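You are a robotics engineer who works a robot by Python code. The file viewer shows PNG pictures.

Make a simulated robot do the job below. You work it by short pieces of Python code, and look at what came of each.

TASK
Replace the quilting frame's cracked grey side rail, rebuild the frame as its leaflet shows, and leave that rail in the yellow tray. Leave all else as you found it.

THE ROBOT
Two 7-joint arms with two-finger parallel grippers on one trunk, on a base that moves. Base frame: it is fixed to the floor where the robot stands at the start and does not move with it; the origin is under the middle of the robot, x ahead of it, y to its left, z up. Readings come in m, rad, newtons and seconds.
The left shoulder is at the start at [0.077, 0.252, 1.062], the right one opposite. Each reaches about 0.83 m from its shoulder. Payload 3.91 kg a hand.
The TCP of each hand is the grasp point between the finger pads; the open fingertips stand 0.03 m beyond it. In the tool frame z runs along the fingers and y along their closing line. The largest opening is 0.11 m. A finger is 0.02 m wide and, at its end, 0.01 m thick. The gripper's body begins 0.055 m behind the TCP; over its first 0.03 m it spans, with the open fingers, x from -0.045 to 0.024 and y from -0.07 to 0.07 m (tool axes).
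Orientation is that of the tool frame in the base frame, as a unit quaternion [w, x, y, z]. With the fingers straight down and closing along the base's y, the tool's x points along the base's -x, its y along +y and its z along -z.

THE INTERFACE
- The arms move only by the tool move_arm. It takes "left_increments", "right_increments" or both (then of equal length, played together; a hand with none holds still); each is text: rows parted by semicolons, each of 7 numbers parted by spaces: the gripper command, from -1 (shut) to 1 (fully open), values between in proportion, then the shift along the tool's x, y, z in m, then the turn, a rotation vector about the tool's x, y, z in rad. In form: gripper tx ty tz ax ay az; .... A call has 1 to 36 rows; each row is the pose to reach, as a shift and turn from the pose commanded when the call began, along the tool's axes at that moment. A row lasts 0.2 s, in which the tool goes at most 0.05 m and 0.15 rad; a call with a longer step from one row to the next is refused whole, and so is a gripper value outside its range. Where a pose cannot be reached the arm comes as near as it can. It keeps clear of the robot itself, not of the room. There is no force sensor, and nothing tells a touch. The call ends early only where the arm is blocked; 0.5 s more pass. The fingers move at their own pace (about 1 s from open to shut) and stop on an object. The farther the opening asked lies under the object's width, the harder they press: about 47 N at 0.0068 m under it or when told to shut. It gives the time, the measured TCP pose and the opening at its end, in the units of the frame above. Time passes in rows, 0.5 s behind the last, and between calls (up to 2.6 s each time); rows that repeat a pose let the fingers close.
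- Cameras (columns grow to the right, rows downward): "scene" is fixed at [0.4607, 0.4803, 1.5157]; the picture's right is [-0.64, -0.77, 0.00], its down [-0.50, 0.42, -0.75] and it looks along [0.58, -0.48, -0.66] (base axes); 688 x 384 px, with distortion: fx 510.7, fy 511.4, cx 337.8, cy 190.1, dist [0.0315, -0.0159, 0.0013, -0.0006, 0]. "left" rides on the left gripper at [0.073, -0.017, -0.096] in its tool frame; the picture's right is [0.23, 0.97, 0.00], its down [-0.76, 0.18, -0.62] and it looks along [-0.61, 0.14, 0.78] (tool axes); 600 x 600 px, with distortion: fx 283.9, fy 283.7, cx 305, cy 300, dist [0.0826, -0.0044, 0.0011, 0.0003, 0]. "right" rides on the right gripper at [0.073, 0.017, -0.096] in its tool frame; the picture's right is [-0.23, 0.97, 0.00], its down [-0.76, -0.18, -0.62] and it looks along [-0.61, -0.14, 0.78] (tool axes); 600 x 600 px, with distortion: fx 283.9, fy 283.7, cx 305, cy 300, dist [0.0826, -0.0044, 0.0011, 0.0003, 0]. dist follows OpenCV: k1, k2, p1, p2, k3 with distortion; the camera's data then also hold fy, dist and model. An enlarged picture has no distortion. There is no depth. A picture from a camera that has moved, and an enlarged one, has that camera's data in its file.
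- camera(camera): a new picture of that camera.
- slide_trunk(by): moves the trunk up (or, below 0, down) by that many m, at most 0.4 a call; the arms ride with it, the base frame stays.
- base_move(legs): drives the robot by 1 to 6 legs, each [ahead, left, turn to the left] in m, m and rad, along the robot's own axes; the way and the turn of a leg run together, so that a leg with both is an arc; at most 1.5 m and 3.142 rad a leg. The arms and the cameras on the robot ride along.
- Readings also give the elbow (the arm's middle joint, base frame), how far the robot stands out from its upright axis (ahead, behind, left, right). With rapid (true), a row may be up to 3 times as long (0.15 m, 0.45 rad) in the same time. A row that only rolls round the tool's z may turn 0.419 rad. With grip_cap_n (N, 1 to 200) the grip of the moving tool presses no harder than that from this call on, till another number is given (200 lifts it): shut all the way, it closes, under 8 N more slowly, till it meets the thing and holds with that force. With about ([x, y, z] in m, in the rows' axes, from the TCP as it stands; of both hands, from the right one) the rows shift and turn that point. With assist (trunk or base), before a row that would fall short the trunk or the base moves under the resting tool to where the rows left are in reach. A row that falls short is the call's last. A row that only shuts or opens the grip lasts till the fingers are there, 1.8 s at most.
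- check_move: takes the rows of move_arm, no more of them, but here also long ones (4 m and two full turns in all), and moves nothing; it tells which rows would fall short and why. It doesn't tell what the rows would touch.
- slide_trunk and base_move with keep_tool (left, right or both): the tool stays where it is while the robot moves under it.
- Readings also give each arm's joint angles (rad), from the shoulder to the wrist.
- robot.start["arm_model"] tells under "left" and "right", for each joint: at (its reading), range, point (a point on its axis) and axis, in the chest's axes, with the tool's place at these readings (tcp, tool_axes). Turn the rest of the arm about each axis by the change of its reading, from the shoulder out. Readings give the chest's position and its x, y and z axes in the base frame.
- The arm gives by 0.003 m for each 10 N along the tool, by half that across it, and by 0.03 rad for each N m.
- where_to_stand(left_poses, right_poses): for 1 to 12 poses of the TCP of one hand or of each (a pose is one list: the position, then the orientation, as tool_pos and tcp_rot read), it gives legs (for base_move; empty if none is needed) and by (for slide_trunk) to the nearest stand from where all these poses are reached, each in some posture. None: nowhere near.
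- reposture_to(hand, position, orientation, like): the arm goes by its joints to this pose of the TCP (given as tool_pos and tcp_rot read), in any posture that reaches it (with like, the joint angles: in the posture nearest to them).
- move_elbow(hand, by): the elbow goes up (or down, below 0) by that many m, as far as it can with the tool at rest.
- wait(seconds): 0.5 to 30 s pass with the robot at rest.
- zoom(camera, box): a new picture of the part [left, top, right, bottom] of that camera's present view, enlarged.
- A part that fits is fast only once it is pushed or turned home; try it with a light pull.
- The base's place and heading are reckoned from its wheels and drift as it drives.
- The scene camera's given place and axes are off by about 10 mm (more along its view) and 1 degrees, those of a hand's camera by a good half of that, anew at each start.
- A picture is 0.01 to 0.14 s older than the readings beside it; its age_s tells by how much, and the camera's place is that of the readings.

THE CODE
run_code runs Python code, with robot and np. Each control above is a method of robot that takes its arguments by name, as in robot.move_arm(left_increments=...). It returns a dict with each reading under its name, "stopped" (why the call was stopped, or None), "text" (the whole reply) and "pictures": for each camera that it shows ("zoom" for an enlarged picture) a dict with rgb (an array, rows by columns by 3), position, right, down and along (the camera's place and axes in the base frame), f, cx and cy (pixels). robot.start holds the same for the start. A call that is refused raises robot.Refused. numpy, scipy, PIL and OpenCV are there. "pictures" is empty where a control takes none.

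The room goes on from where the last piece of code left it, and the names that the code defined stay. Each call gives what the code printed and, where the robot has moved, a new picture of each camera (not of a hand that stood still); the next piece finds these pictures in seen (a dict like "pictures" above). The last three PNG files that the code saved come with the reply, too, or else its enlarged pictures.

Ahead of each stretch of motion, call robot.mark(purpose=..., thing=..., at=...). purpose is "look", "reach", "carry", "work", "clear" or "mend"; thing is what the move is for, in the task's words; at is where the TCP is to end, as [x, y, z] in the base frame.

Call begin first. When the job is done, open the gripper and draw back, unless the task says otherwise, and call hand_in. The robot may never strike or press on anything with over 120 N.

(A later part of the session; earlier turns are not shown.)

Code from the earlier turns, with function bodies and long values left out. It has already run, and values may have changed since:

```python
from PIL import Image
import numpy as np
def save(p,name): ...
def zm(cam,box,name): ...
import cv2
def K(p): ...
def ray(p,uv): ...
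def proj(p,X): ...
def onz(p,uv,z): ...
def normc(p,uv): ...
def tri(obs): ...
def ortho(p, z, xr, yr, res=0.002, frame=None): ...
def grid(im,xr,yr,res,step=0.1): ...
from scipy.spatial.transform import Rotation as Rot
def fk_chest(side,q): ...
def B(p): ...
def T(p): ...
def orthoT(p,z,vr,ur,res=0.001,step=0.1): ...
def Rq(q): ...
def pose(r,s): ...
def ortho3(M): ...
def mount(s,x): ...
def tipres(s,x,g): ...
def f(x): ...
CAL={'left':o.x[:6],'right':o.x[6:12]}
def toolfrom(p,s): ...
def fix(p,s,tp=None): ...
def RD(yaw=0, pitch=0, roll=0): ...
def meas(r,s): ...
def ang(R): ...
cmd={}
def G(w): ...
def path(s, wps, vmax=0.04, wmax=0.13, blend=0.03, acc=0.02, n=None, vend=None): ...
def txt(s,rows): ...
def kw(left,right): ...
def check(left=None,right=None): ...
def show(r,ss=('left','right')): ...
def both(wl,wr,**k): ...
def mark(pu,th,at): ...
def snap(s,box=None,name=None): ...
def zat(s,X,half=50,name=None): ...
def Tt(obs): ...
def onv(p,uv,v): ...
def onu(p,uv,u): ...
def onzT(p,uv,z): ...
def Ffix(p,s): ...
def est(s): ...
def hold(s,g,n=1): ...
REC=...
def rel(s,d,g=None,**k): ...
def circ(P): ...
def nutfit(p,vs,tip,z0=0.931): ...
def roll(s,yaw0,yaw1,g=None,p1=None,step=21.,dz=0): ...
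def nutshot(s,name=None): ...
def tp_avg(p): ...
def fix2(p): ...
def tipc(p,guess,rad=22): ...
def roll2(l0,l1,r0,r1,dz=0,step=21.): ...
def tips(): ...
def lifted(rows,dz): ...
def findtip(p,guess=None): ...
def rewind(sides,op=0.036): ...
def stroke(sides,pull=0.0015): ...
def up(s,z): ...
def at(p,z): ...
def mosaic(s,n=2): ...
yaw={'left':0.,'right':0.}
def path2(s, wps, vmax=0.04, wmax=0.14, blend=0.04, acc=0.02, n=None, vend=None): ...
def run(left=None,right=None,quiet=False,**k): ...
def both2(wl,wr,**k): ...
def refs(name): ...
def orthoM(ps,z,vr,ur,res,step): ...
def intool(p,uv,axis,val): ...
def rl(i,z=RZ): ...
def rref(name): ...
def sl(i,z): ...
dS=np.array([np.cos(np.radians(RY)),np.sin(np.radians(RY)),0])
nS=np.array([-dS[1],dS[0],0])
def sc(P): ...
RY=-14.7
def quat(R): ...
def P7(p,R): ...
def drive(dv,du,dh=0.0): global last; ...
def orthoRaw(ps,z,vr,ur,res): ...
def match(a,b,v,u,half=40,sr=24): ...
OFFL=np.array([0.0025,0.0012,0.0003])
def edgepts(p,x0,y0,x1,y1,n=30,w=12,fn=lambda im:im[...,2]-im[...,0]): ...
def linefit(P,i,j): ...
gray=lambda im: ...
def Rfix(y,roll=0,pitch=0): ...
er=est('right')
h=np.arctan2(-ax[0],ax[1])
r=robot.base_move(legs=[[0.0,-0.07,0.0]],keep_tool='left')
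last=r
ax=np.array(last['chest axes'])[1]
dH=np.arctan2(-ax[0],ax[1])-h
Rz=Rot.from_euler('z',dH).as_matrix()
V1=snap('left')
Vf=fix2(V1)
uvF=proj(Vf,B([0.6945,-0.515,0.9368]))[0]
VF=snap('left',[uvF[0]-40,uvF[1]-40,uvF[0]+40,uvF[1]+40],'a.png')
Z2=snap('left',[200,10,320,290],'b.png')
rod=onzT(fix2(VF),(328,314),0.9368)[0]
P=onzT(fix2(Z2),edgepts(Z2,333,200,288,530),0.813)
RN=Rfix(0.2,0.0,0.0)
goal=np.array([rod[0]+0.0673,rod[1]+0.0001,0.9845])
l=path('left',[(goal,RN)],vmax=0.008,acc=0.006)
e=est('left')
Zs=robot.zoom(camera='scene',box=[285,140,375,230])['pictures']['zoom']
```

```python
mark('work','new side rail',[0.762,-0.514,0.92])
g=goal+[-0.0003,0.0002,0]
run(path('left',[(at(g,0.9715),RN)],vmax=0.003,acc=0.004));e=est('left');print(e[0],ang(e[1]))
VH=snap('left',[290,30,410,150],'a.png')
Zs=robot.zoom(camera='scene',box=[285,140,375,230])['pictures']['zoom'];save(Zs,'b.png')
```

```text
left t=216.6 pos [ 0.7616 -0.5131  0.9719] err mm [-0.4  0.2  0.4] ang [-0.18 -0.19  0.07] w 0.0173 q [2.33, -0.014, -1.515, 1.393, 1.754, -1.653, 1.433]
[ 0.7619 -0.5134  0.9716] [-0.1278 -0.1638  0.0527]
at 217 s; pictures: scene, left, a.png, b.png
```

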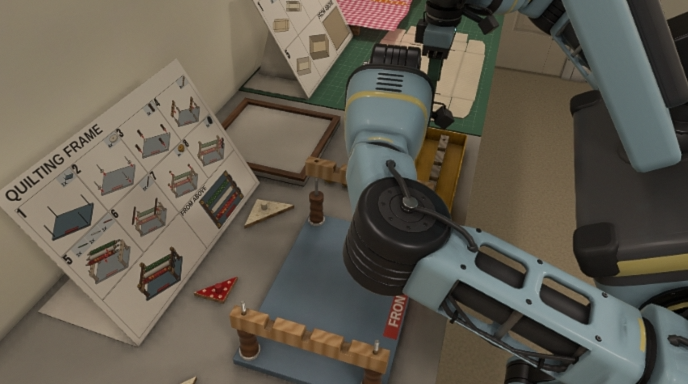

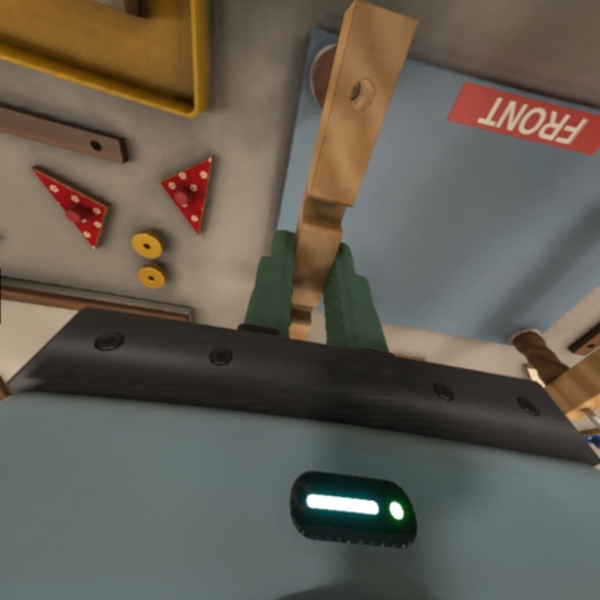

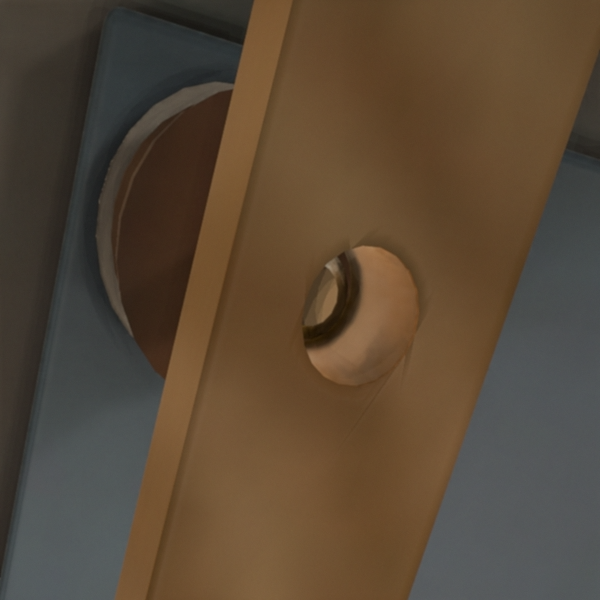

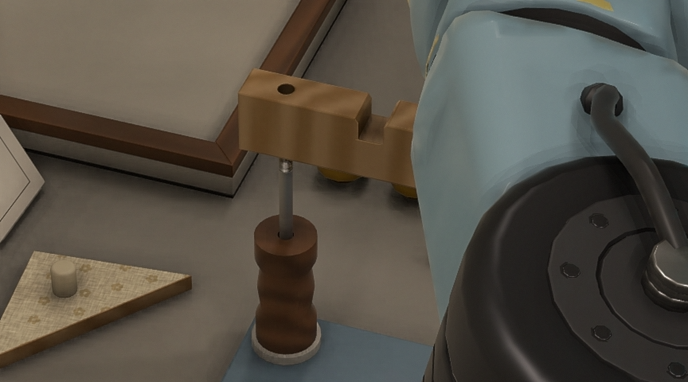

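```python
run(path('left',[(at(g,0.945),RN)],vmax=0.007,acc=0.006))
if meas(last,'left')[0][2]-0.945<0.003:
    run(path('left',[(at(g,0.9175),RN)],vmax=0.007,acc=0.006,vend=0.002))
e=est('left');print(e[0],ang(e[1]))
VH=snap('left',[290,30,410,150],'a.png')
Zs=robot.zoom(camera='scene',box=[285,140,375,230])['pictures']['zoom'];save(Zs,'b.png')
```

```text
left t=218.0 pos [ 0.7616 -0.5129  0.9457] err mm [-0.3  0.4  0.7] ang [-0.29 -0.15  0.07] w 0.0173 q [2.286, -0.005, -1.539, 1.421, 1.716, -1.62, 1.447]
 left t=219.6 pos [ 0.7616 -0.5135  0.9206] err mm [-0.4 -0.2  3.1] ang [-0.03 -0.11 -0.07] w 0.0173 q [2.257, -0.003, -1.578, 1.431, 1.693, -1.58, 1.45]
[ 0.7617 -0.5135  0.9216] [-0.0587 -0.1307 -0.0704]
at 220 s; pictures: scene, left, a.png, b.png
```

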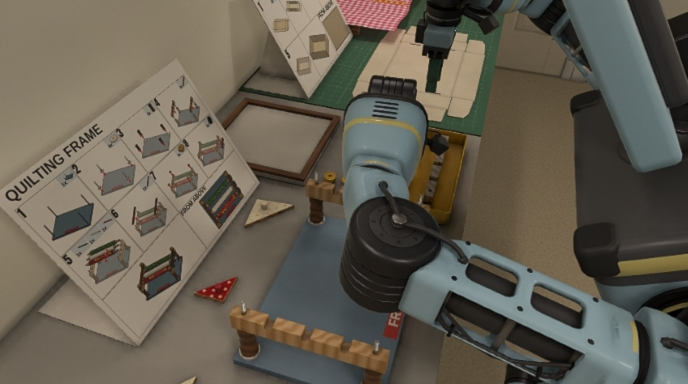

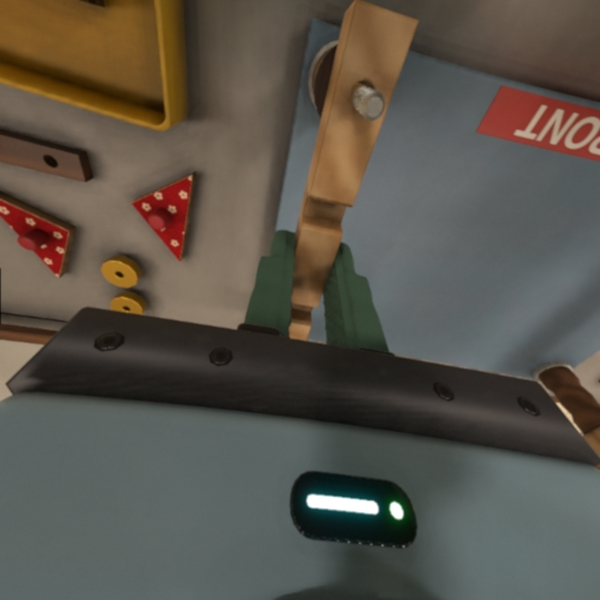

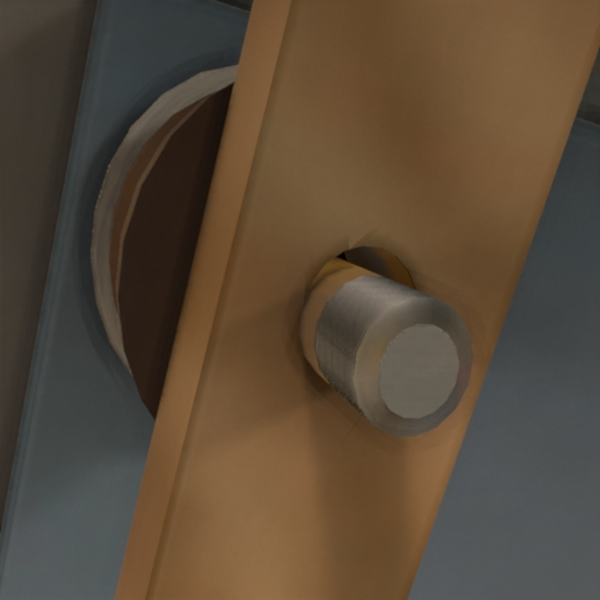

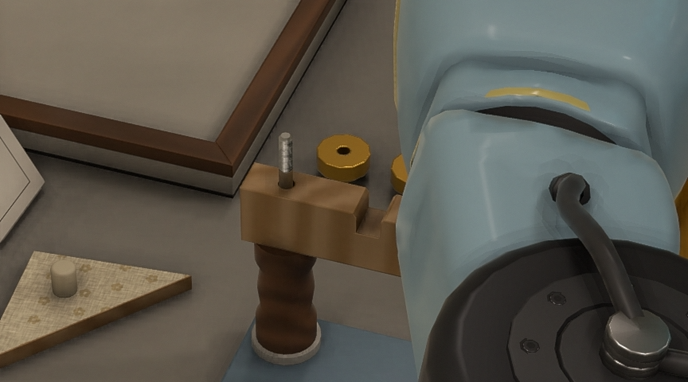

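```python
def reg(ref,cur,z,pts,half=0.012,sr=0.008,res=0.00025,show_=True):
    out=[]
    for v,u in pts:
        vr_=(v-half-sr,v+half+sr);ur_=(u-half-sr,u+half+sr)
        def pat(p):
            im=ortho(fix2(p),z,vr_,ur_,res,frame=B).astype(np.float32)
            return np.log(cv2.GaussianBlur(im,(0,0),1.5)+8)
        a=pat(ref);b=pat(cur);k=int(round(sr/res))
        m=cv2.matchTemplate(b,a[k:-k,k:-k],cv2.TM_CCOEFF_NORMED);y,x=np.unravel_index(m.argmax(),m.shape)
        out.append((-(y-k)*res,-(x-k)*res,m.max()))
    out=np.array(out)
    if show_: print('reg mm',np.c_[out[:,:2]*1000,out[:,2]].round(2).tolist())
    return out
mark('clear','new side rail',[0.762,-0.514,1.0])
run([(at(g,0.9205),RN,-1),(at(g,0.9205),RN,G(0.039))])
yaw['left']=0.2
pk=REC['r2free']['est'][0].copy()
mark('reach','green roller',pk)
run(path2('left',[(up('left',1.0),0)],vend=0.04)[:-1]);
RAILV=snap('left',None,'a.png')
l=path2('left',[(at(cmd['left'][0],1.005)+[0,0.01,0],0),(at(pk,0.99),RY),(at(pk,0.875),RY)],vend=0.012,acc=0.04)
check(left=l);run(l);print(est('left')[0],ang(est('left')[1]))
cur=snap('left')
Image.fromarray(np.hstack([orthoT(fix2(p),0.8135,(0.66,0.80),(-0.07,0.16),0.0004,0.05) for p in (REC['r2free']['full'],cur)])).save('b.png')
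```

```text
left t=220.3 pos [ 0.7616 -0.5127  0.9212] err mm [-0.4  0.6  0.7] ang [-0.03 -0.11 -0.07] w 0.0394 q [2.257, -0.003, -1.58, 1.433, 1.693, -1.578, 1.452]
 left t=221.4 pos [ 0.7611 -0.5136  0.9851] err mm [-0.8 -0.3  0.7] ang [-0.07 -0.22 -0.07] w 0.0394 q [2.365, -0.014, -1.511, 1.381, 1.785, -1.667, 1.426]
every row is in reach
 left t=225.8 pos [0.7559 0.0606 0.8758] err mm [-0.3 -0.2  0.8] ang [ -0.02  -0.11 -14.79] w 0.0394 q [2.094, 1.393, -1.527, 1.751, 1.566, -1.578, 0.117]
[0.7557 0.0608 0.8766] [ -0.0499  -0.0164 -14.7724]
at 226 s; pictures: scene, left, a.png, b.png
```

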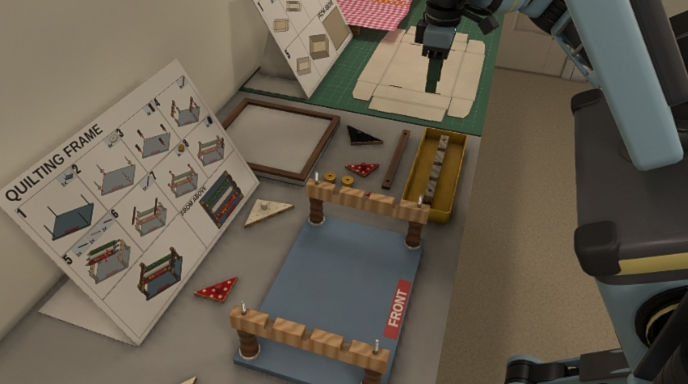

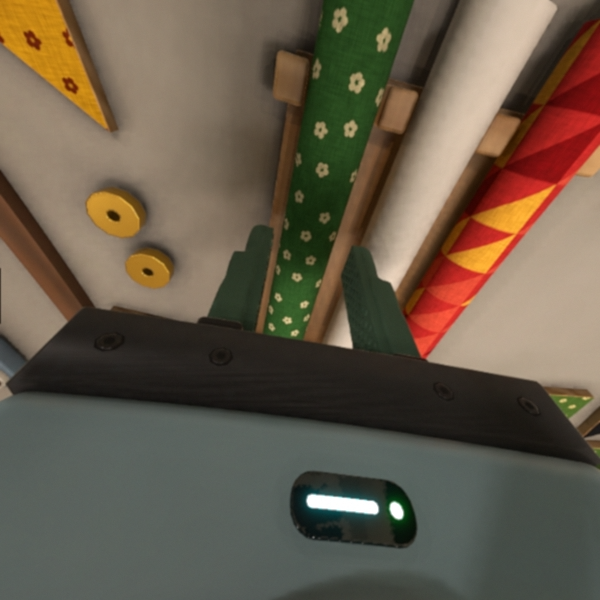

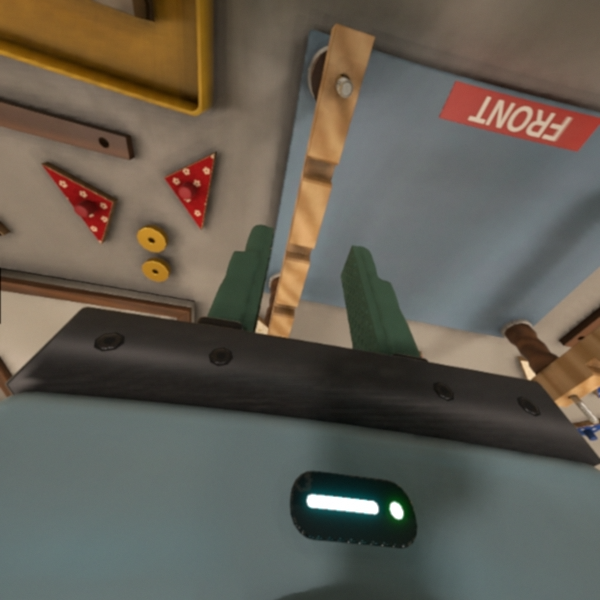

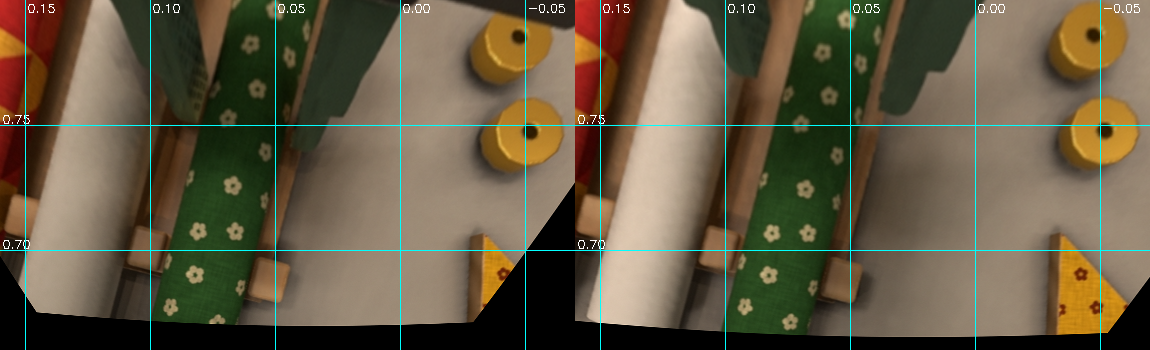

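```python
o1=reg(REC['r2free']['full'],cur,0.8135,[(0.688,0.052)],half=0.010);o2=reg(REC['r2free']['full'],cur,0.835,[(0.70,0.075),(0.72,0.07)],half=0.009,sr=0.005)
dr=np.r_[o2[:,:2].mean(0),0]
def goto_est(s,target,**k):
    # command so that the reading becomes target
    return cmd[s][0]+np.array(target)-est(s)[0]
p=goto_est('left',at(pk+dr,0.8425));p[2]=0.8425-0.0003
l=path2('left',[(p,RY)],vmax=0.015,acc=0.008)
run(l+[(l[-1][0],l[-1][1],-1)]);d=rref('g2')
def inhand(ref,cur,ztool,xs,half=0.009,sr=0.006,res=0.0002):
    out=[]
    for x in xs:
        ims=[]
        for p in (ref,cur):
            m,Rm=mount(p['side'],CAL[p['side']]);q=dict(p);q['position']=m;q['right'],q['down'],q['along']=Rm
            ims.append(np.log(ortho(q,ztool,(x-half-sr,x+half+sr),(-half-sr,half+sr),res).astype(np.float32)+8))
        k=int(round(sr/res));m=cv2.matchTemplate(ims[1],ims[0][k:-k,k:-k],cv2.TM_CCOEFF_NORMED);y,xx=np.unravel_index(m.argmax(),m.shape)
        out.append((-(y-k)*res*1000,-(xx-k)*res*1000,m.max()))
    print('in-hand shift mm (tool x, y, score)',np.round(out,2).tolist());return np.array(out)
inhand(REC['r2seat']['full'],d['full'],0.007,[0.07,0.05,0.03])
Image.fromarray(np.hstack([REC['r2seat']['full']['rgb'],d['full']['rgb']])).save('a.png')
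```

```text
reg mm [[0.5, 0.75, 0.89]]
reg mm [[0.25, 1.25, 0.98], [0.25, 1.0, 0.98]]
 left t=227.6 pos [0.7565 0.0617 0.8428] err mm [-0.5 -0.1  0.6] ang [ -0.04  -0.23 -14.79] w 0.0304 q [2.03, 1.386, -1.546, 1.74, 1.539, -1.496, 0.113]
g2 [0.757  0.0619 0.8433] [ -0.02  -0.17 -14.74]
in-hand shift mm (tool x, y, score) [[0.6, -0.8, 0.94], [0.8, -0.8, 0.95], [1.0, -1.0, 0.9]]
at 228 s; pictures: scene, left, a.png
```

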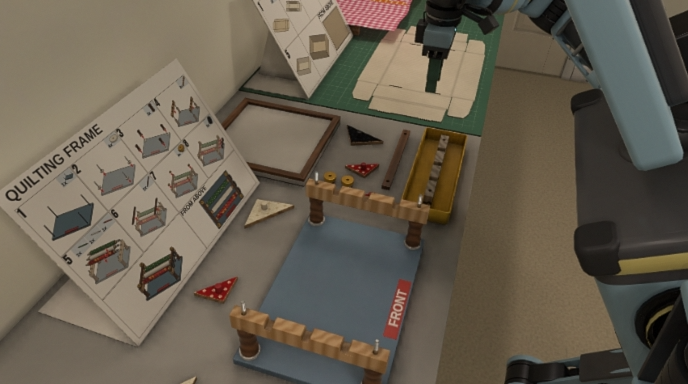

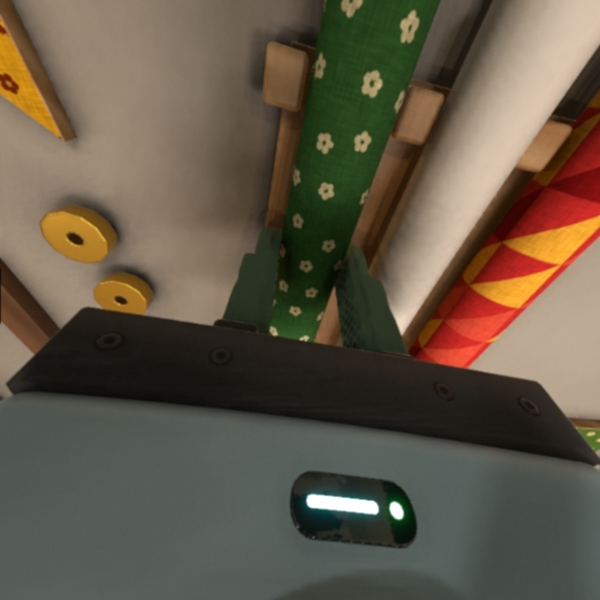

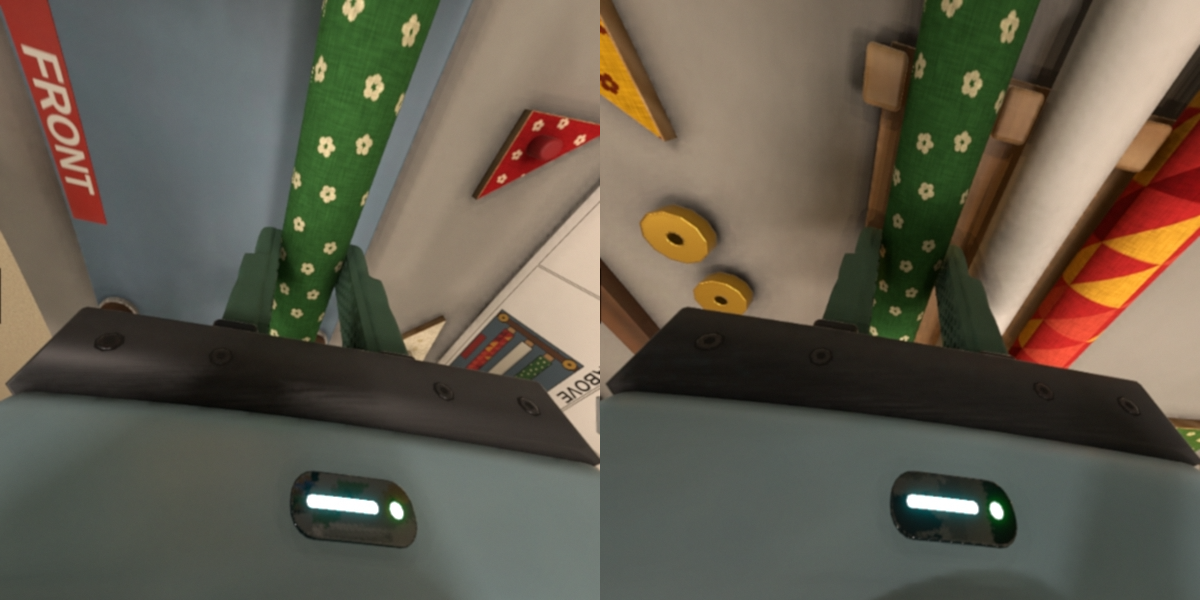

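```python
DRF=np.array([0.0003,0.001,0])
def toframe(i,name,ax):
    ref=REC['r%dseat'%i];tg=ref['est'][0]+DRF-[0,ax,0]
    mark('carry',name,tg)
    l=path2('left',[(up('left',0.99),RY),(at(tg,1.015),-90.2),(at(tg,0.9485),-90.2)],vend=0.008,blend=0.035)
    c=check(left=l);run(l);e=est('left');print(e[0],ang(e[1]))
    cur=snap('left');return cur
cur=toframe(2,'green roller',0.0006)
Image.fromarray(np.hstack([orthoT(fix2(p),0.813,(0.64,1.05),(-0.52,-0.26),0.0005,0.05) for p in (REC['r2up']['full'],cur)])).save('b.png')
o=reg(REC['r2up']['full'],cur,0.813,[(0.688,-0.335),(0.688,-0.36),(0.688,-0.385),(0.694,-0.42)],half=0.014)
o=reg(REC['r2up']['full'],cur,0.806,[(0.975,-0.325)],half=0.014)
```

```text
every row is in reach
 left t=231.8 pos [ 0.8452 -0.3705  0.9485] err mm [-0.2 -1.9  0. ] ang [ -0.36   0.19 -90.36] w 0.0304 q [2.225, 0.309, -1.48, 1.417, 1.642, -1.707, -0.442]
[ 0.8462 -0.3702  0.9486] [ -0.3062   0.2198 -90.3265]
reg mm [[0.0, 0.5, 0.99], [0.0, 0.5, 0.99], [0.0, 0.5, 1.0], [0.0, 0.5, 1.0]]
reg mm [[0.0, 0.75, 1.0]]
at 232 s; pictures: scene, left, b.png
```

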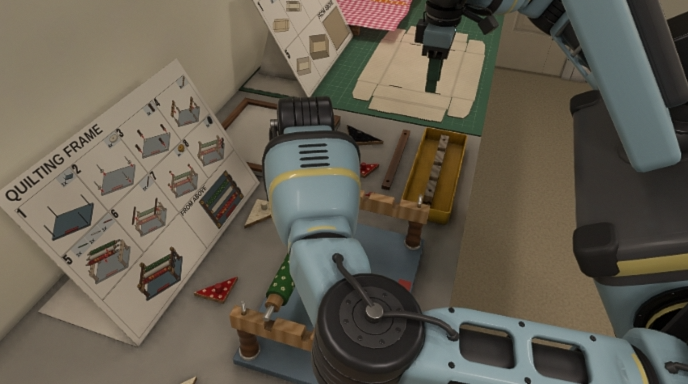

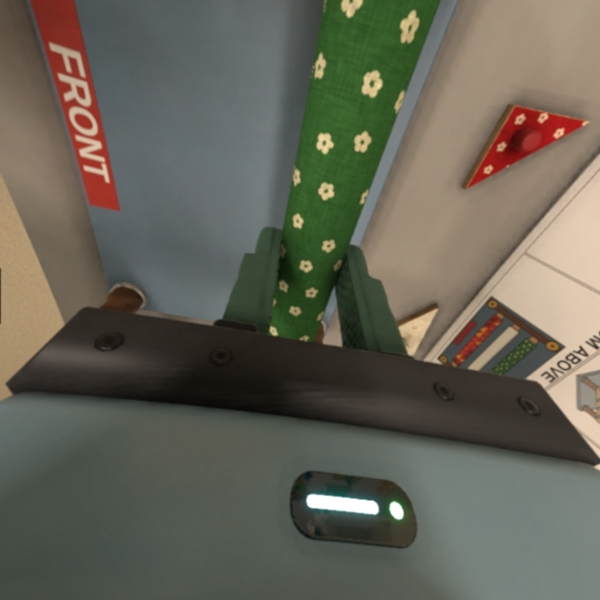

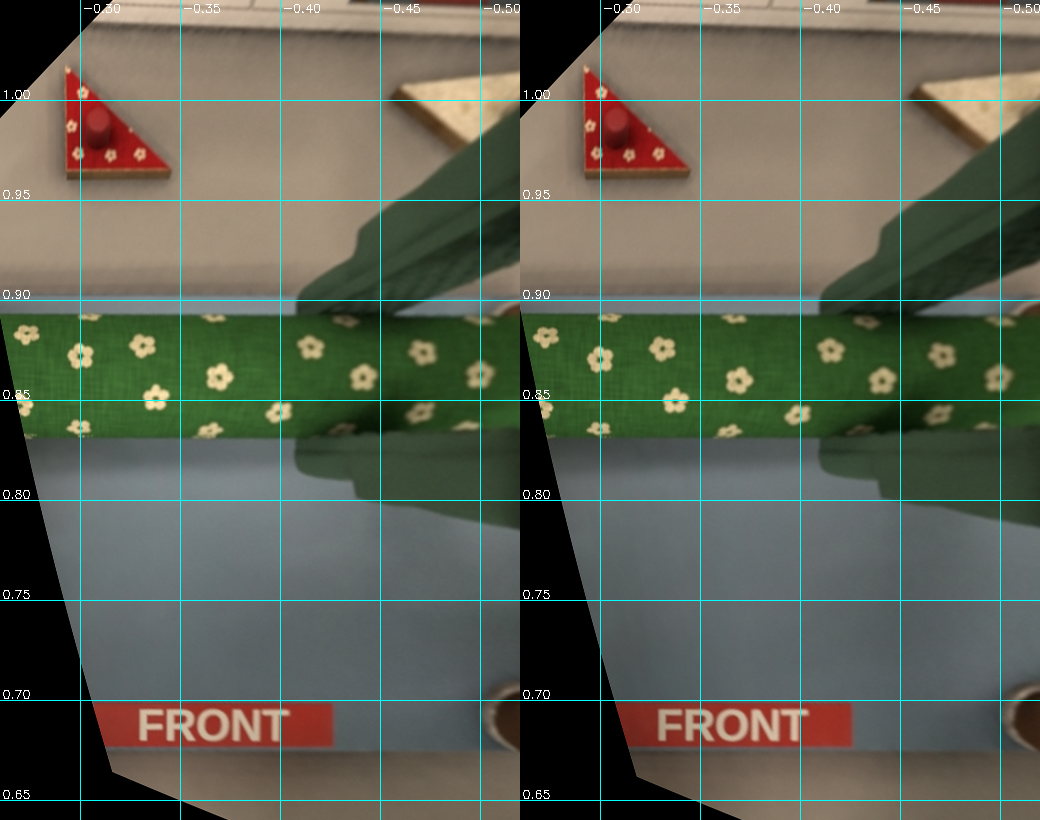

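```python
def seat(i,cur,ax,pts):
    ref=REC['r%dseat'%i]
    o=reg(ref['full'],cur,0.813,pts,half=0.014);o2=reg(REC['r%dup'%i]['full'],cur,0.813,pts,half=0.014)
    dr=np.r_[o[:,:2].mean(0),0]
    tg=ref['est'][0]+dr-[0,ax,0];p=goto_est('left',tg);print('shift mm',((p-cmd['left'][0])*1000).round(1))
    yv=yaw['left']+ang(ref['est'][1])[2]-ang(est('left')[1])[2]
    l=path2('left',[(at(p,0.947),yv)],n=2)
    l+=[(at(p,z),l[-1][1],-1) for z in (0.9445,0.942,0.94)]
    run(l);e=est('left');print(e[0],tg,ang(e[1]))
    return p,yv
LP=[(0.688,-0.345),(0.688,-0.36),(0.688,-0.385)]
p,yv=seat(2,cur,0.0006,LP)
save(robot.zoom(camera='scene',box=[235,285,315,345])['pictures']['zoom'],'a.png');snap('right',[500,200,600,330],'b.png')
```

```text
reg mm [[-0.75, 0.5, 0.99], [-0.75, 0.5, 0.99], [-0.5, 0.5, 0.99]]
reg mm [[0.0, 0.5, 0.99], [0.0, 0.5, 0.99], [0.0, 0.5, 1.0]]
shift mm [ -1.7   1.1 -21.5]
 left t=233.1 pos [ 0.844  -0.3686  0.9413] err mm [ 0.3 -1.   1.3] ang [ -0.36   0.19 -90.36] w 0.0304 q [2.213, 0.318, -1.482, 1.436, 1.634, -1.698, -0.436]
[ 0.8441 -0.3689  0.9414] [ 0.8445 -0.3691  0.927 ] [ -0.293    0.254  -90.3625]
at 233 s; pictures: scene, left, a.png, b.png
```

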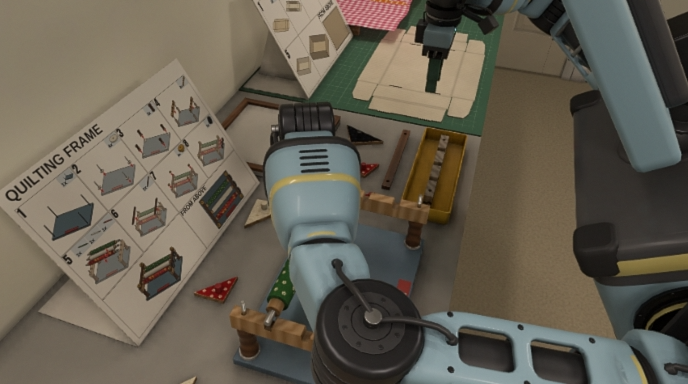

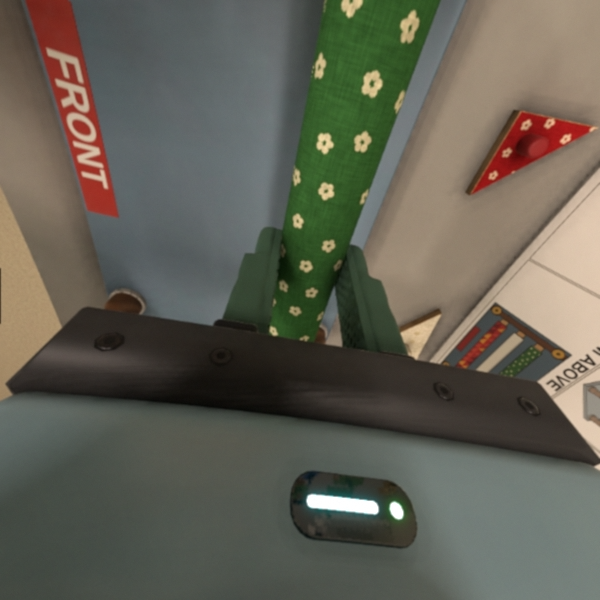

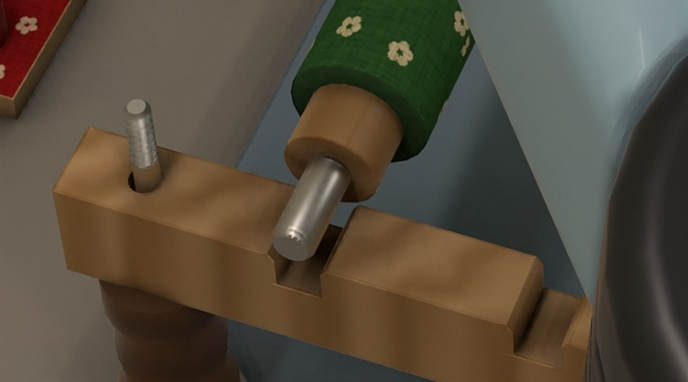

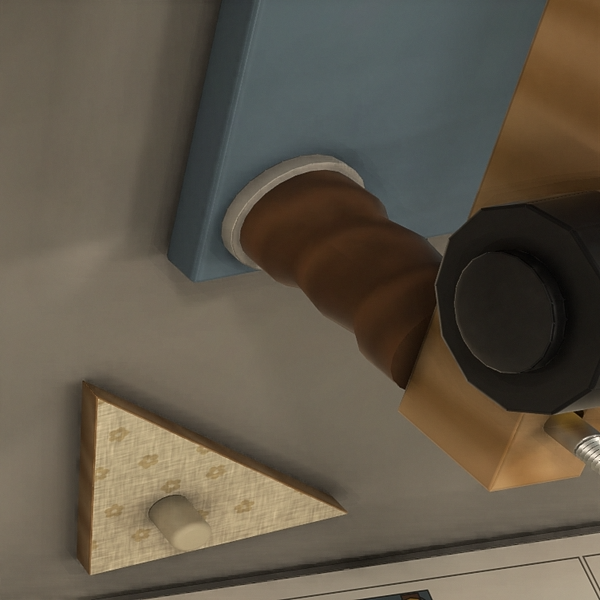

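```python
def down(p,yv,zs):
    run([(at(p,z),RD(yv),-1) for z in zs]);e=est('left');print(e[0],ang(e[1]));return e
e=down(p,yv,(0.9375,0.935,0.9325))
if e[0][2]<0.9355: e=down(p,yv,(0.930,0.9275,0.926,0.925))
save(robot.zoom(camera='scene',box=[235,285,315,345])['pictures']['zoom'],'a.png');snap('right',[500,200,600,330],'b.png')
```

```text
left t=234.0 pos [ 0.8451 -0.3676  0.9342] err mm [ 1.4 -0.1  1.7] ang [ -0.31   0.09 -90.46] w 0.0304 q [2.201, 0.321, -1.487, 1.44, 1.625, -1.688, -0.436]
[ 0.8443 -0.3681  0.9345] [ -0.3019   0.0873 -90.4803]
 left t=235.0 pos [ 0.8445 -0.3687  0.9291] err mm [ 0.8 -1.1  4.1] ang [ -0.15  -0.21 -90.26] w 0.0304 q [2.189, 0.323, -1.487, 1.445, 1.614, -1.677, -0.435]
[ 0.8437 -0.3682  0.9286] [ -0.1507  -0.1752 -90.3146]
at 235 s; pictures: scene, left, a.png, b.png
```

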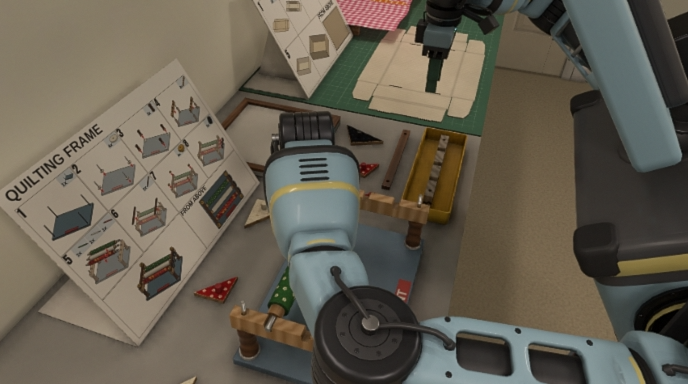

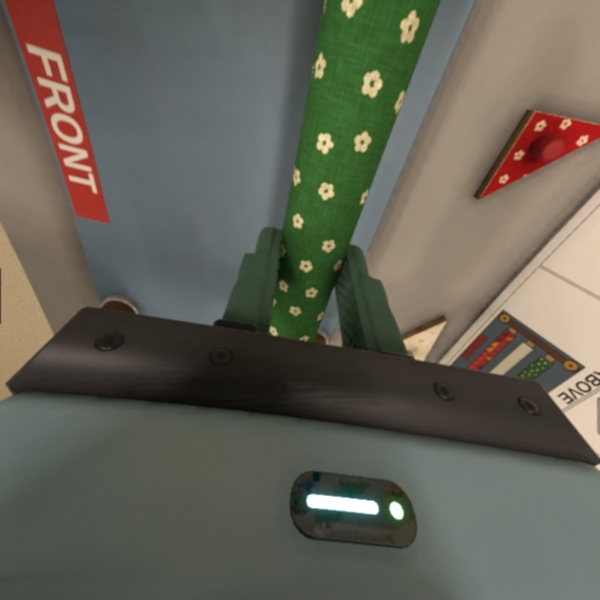

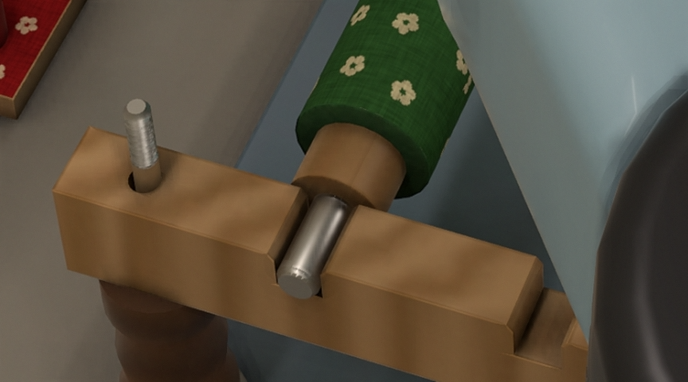

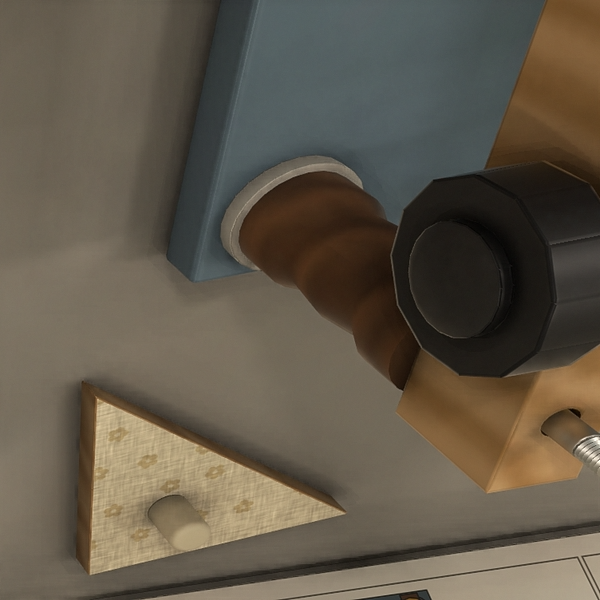

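```python
def leave_and_hover(i,name,prev):
    mark('clear',prev,at(cmd['left'][0],1.0))
    run([(at(cmd['left'][0],0.928),cmd['left'][1],-1),(at(cmd['left'][0],0.928),cmd['left'][1],G(0.039))],quiet=True)
    pk=REC['r%dfree'%i]['est'][0].copy()+[0.0003,0.001,0]
    mark('reach',name,pk)
    l=path2('left',[(up('left',1.005),-90),(at(pk,0.99),RY),(at(pk,0.875),RY)],vend=0.012)
    check(left=l);run(l);print(est('left')[0],ang(est('left')[1]))
    return snap('left')
cur=leave_and_hover(1,'white roller','green roller')
save(robot.zoom(camera='scene',box=[295,160,440,240])['pictures']['zoom'],'a.png')
Image.fromarray(np.hstack([orthoT(fix2(p_),0.8135,(0.68,0.82),(-0.02,0.22),0.0004,0.05) for p_ in (REC['r1down']['full'],cur)])).save('b.png')
o1=reg(REC['r1down']['full'],cur,0.8135,[(0.716,0.148)],half=0.008,sr=0.004)
```

```text
every row is in reach
 left t=240.4 pos [0.7939 0.1024 0.875 ] err mm [ 0.2 -0.3  0. ] ang [ -0.19   0.26 -14.67] w 0.0397 q [2.124, 1.3, -1.548, 1.489, 1.569, -1.587, -0.051]
[0.7939 0.1017 0.8746] [ -0.1532   0.2342 -14.6815]
reg mm [[-3.25, 1.25, 0.94]]
at 240 s; pictures: scene, left, a.png, b.png
```

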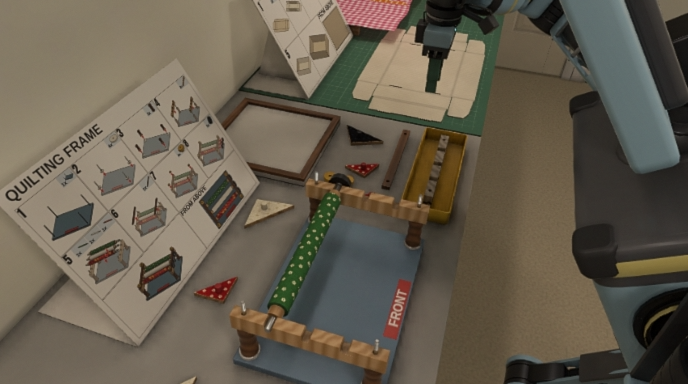

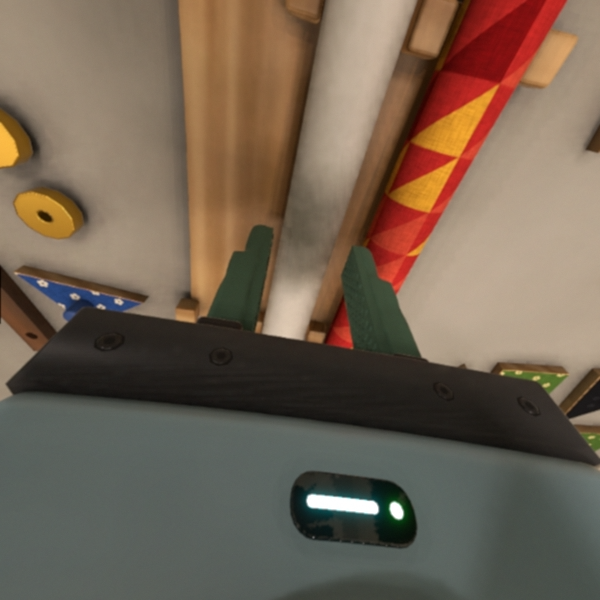

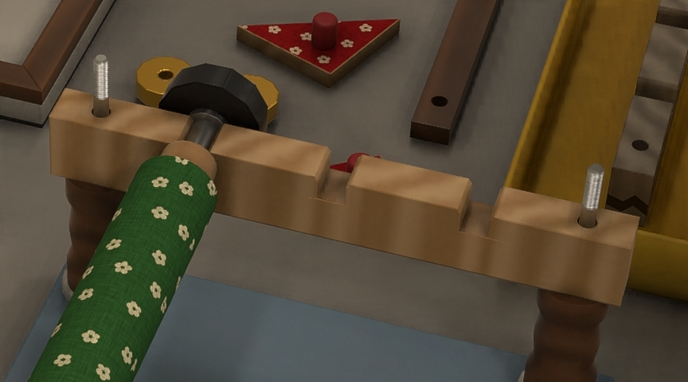

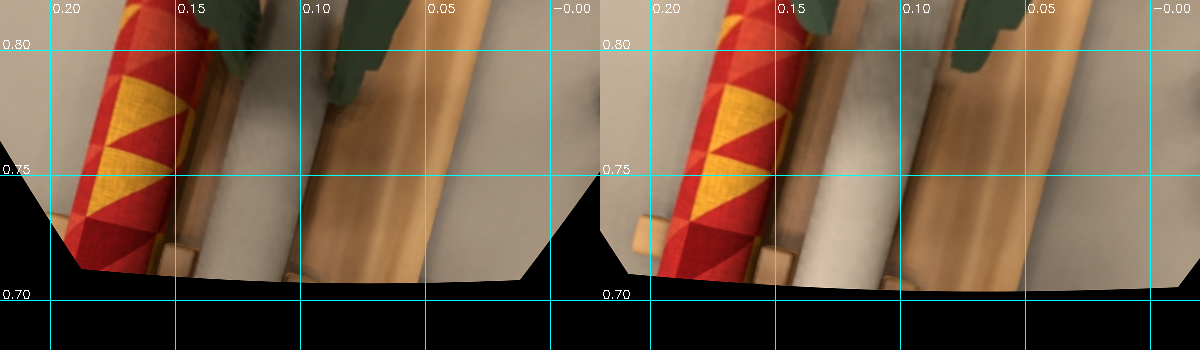

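```python
RP=[(0.76,0.16),(0.74,0.168)]
o1=reg(REC['r1down']['full'],cur,0.834,RP,half=0.009,sr=0.005)
dr=np.r_[o1[:,:2].mean(0),0]
p=goto_est('left',REC['r1free']['est'][0]+dr);p[2]=0.842
l=path2('left',[(p,RY)],vmax=0.015,acc=0.008)
run(l+[(l[-1][0],l[-1][1],-1)]);d=rref('g1')
o1=reg(REC['r1down']['full'],d['full'],0.834,RP,half=0.009,sr=0.005)
o2=reg(REC['r1down']['full'],d['full'],0.8135,[(0.722,0.149)],half=0.005,sr=0.003)
for oo in (o1,o2):
    off=d['est'][0]-(REC['r1down']['est'][0]+np.r_[oo[:,:2].mean(0),0]);print('hand ahead of old grip mm',off@dS*1000,off@nS*1000,off[2]*1000)
Image.fromarray(np.hstack([REC['r1down']['full']['rgb'],d['full']['rgb']])).save('a.png')
```

```text
reg mm [[-0.75, 1.25, 0.97], [-1.5, 2.0, 0.95]]
 left t=242.0 pos [0.7928 0.1044 0.843 ] err mm [0.7 0.  1. ] ang [ -0.19   0.26 -14.67] w 0.0308 q [2.058, 1.302, -1.56, 1.484, 1.559, -1.51, -0.058]
g1 [0.7922 0.1046 0.8421] [ -0.19   0.26 -14.65]
reg mm [[-1.25, 1.75, 0.99], [-1.25, 1.75, 0.99]]
reg mm [[-1.25, 1.75, 0.99]]
hand ahead of old grip mm -0.14908245646513002 0.85292445138152 -0.5094443666643356
hand ahead of old grip mm -0.14908245646513002 0.85292445138152 -0.5094443666643356
at 242 s; pictures: scene, left, a.png
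```

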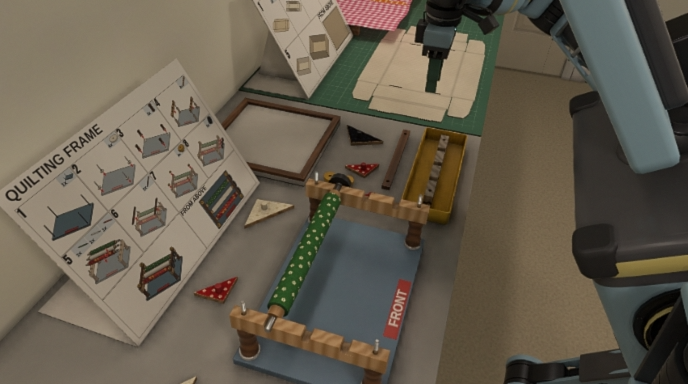

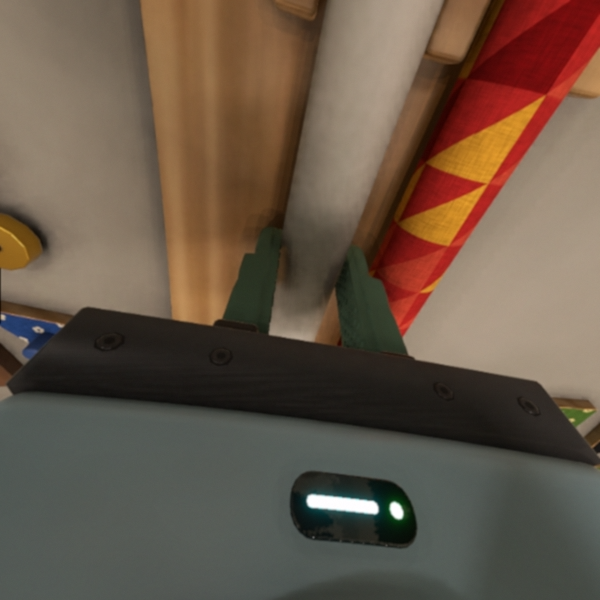

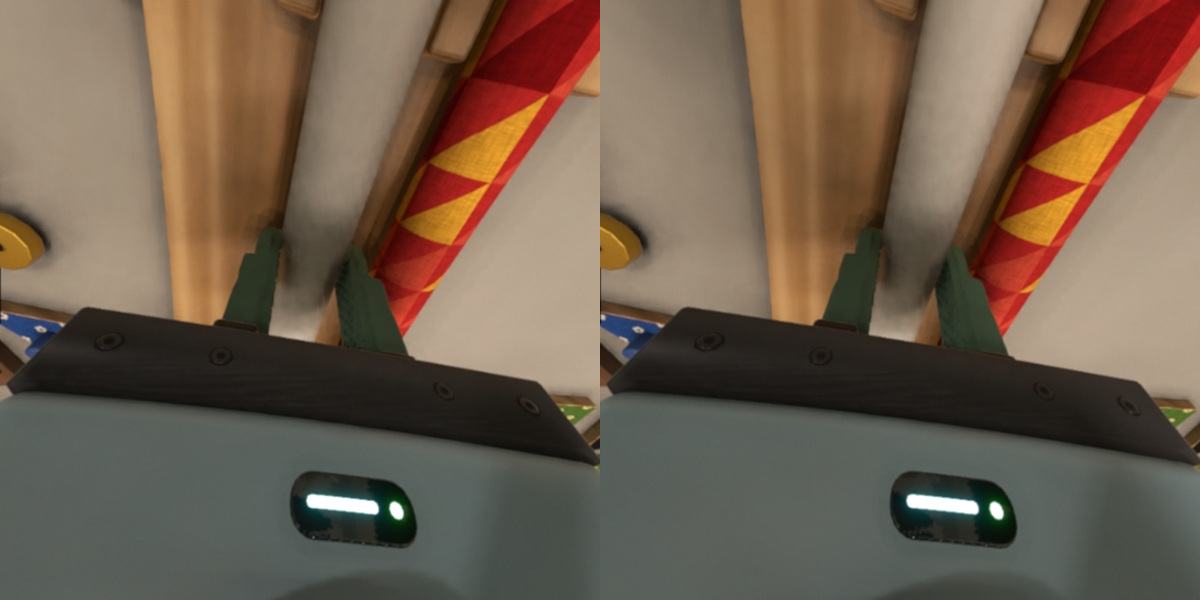

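```python
DRF=np.array([-0.0004,0.001,0])
cur=toframe(1,'white roller',-0.00015)
p,yv=seat(1,cur,-0.00015,LP)
save(robot.zoom(camera='scene',box=[260,290,340,350])['pictures']['zoom'],'a.png');snap('right',[500,120,600,260],'b.png')
```

```text
every row is in reach
 left t=246.4 pos [ 0.7895 -0.3672  0.9486] err mm [1.1 1.1 0.1] ang [  0.     0.   -90.36] w 0.0308 q [2.253, 0.393, -1.503, 1.682, 1.695, -1.672, -0.262]
[ 0.7895 -0.3669  0.9486] [ -0.0187   0.0038 -90.3523]
reg mm [[0.5, 2.75, 0.99], [0.5, 3.0, 0.99], [0.5, 3.0, 1.0]]
reg mm [[0.5, 1.75, 0.99], [0.5, 1.75, 0.99], [0.5, 1.75, 0.99]]
shift mm [ -0.1   0.6 -20.9]
 left t=247.6 pos [ 0.7897 -0.3671  0.9405] err mm [1.3 0.6 0.5] ang [  0.     0.   -90.11] w 0.0308 q [2.258, 0.396, -1.524, 1.688, 1.696, -1.651, -0.26]
[ 0.7893 -0.3675  0.9406] [ 0.7894 -0.3664  0.9277] [ -0.0191   0.0523 -90.203 ]
at 248 s; pictures: scene, left, a.png, b.png
```

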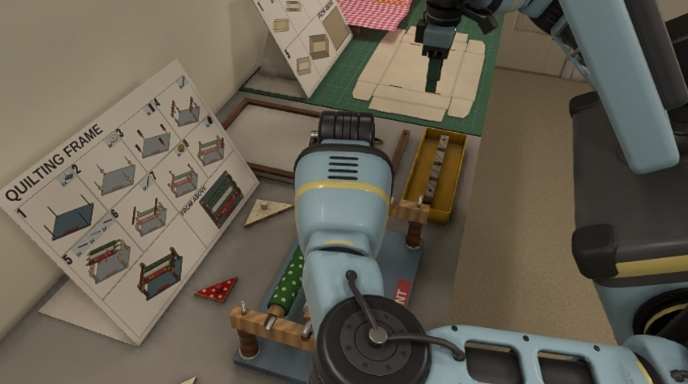

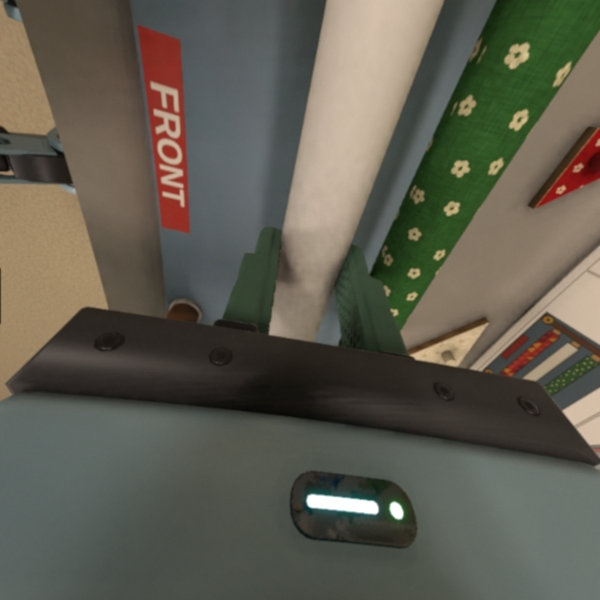

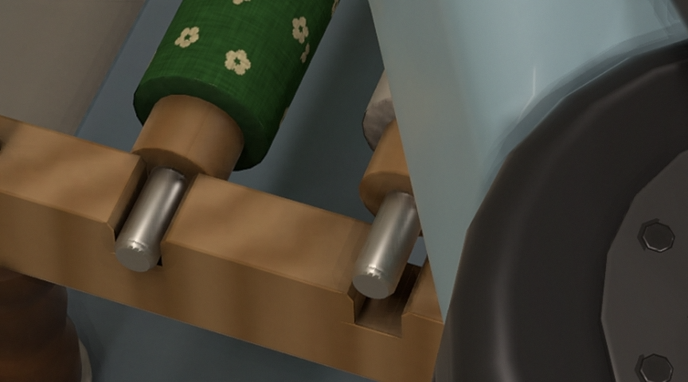

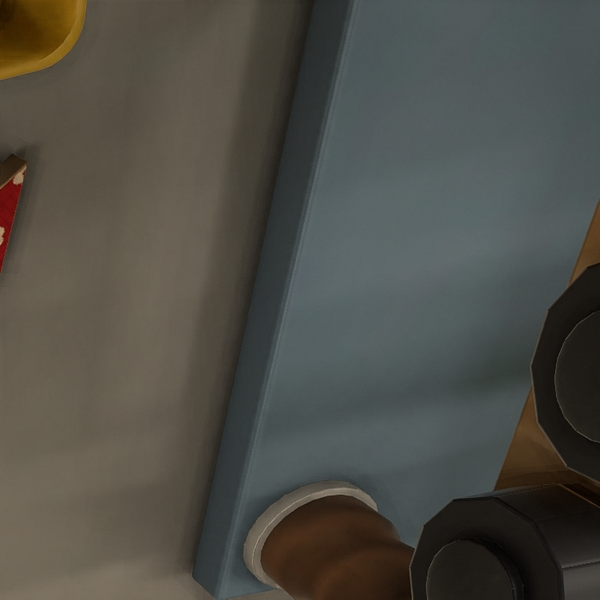

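```python
e=down(p,yv,(0.9375,0.935,0.9325))
ok=e[0][2]<0.935 and abs(ang(e[1])[0])<0.6
if ok:
    e=down(p,yv,(0.930,0.9275,0.926,0.925))
    save(robot.zoom(camera='scene',box=[260,290,340,350])['pictures']['zoom'],'a.png')
    if e[0][2]<0.9298:
        cur=leave_and_hover(0,'red roller','white roller')
        save(robot.zoom(camera='scene',box=[295,160,440,240])['pictures']['zoom'],'b.png')
```

```text
left t=248.5 pos [ 0.7887 -0.3671  0.9349] err mm [0.4 0.6 2.4] ang [ -0.09  -0.57 -90.26] w 0.0308 q [2.246, 0.401, -1.524, 1.695, 1.688, -1.637, -0.262]
[ 0.7889 -0.3676  0.9346] [ -0.0568  -0.5546 -90.2833]
 left t=249.6 pos [ 0.7885 -0.3671  0.9345] err mm [0.2 0.6 9.5] ang [  0.33  -0.61 -90.36] w 0.0308 q [2.243, 0.401, -1.524, 1.696, 1.681, -1.637, -0.26]
[ 0.7887 -0.3673  0.9344] [  0.2943  -0.5886 -90.3196]
at 250 s; pictures: scene, left, a.png
```

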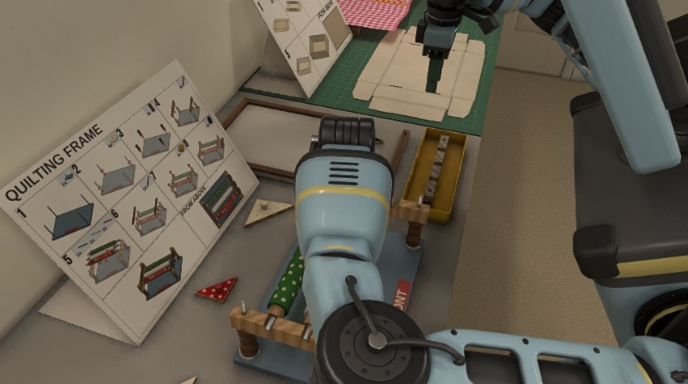

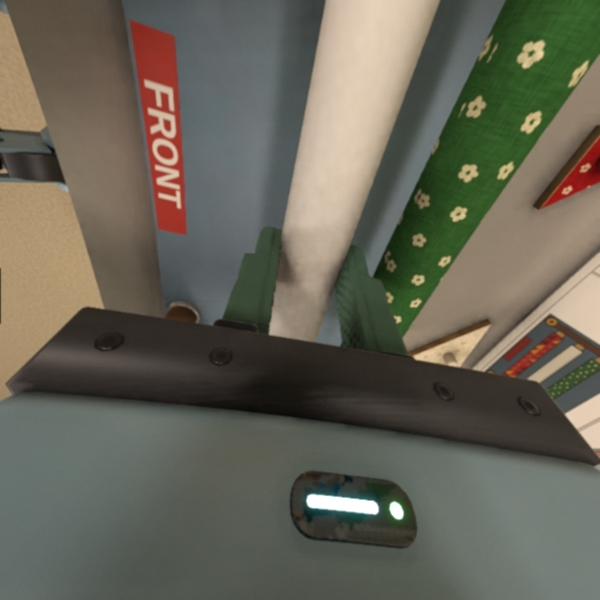

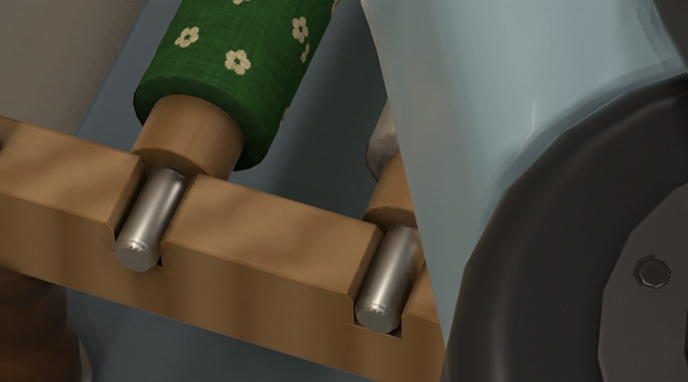

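```python
mark('mend','white roller',at(p,0.928))
p2=p+[0.0003,0.0016,0]
run([(at(p,0.930),RD(yv),-1),(at(p,0.9335),RD(yv),-1),(at((p+p2)/2,0.9335),RD(yv),-1),(at(p2,0.9335),RD(yv),-1)]);e=est('left');print(e[0],ang(e[1]))
save(robot.zoom(camera='scene',box=[260,290,340,350])['pictures']['zoom'],'a.png');snap('right',[500,120,600,260],'b.png')
```

```text
left t=250.6 pos [ 0.7884 -0.3669  0.9347] err mm [-0.2 -0.8  1.2] ang [  0.01  -0.51 -90.21] w 0.0308 q [2.244, 0.403, -1.52, 1.696, 1.684, -1.642, -0.258]
[ 0.7884 -0.3673  0.9345] [  0.0014  -0.4474 -90.1993]
at 251 s; pictures: scene, a.png, b.png
```

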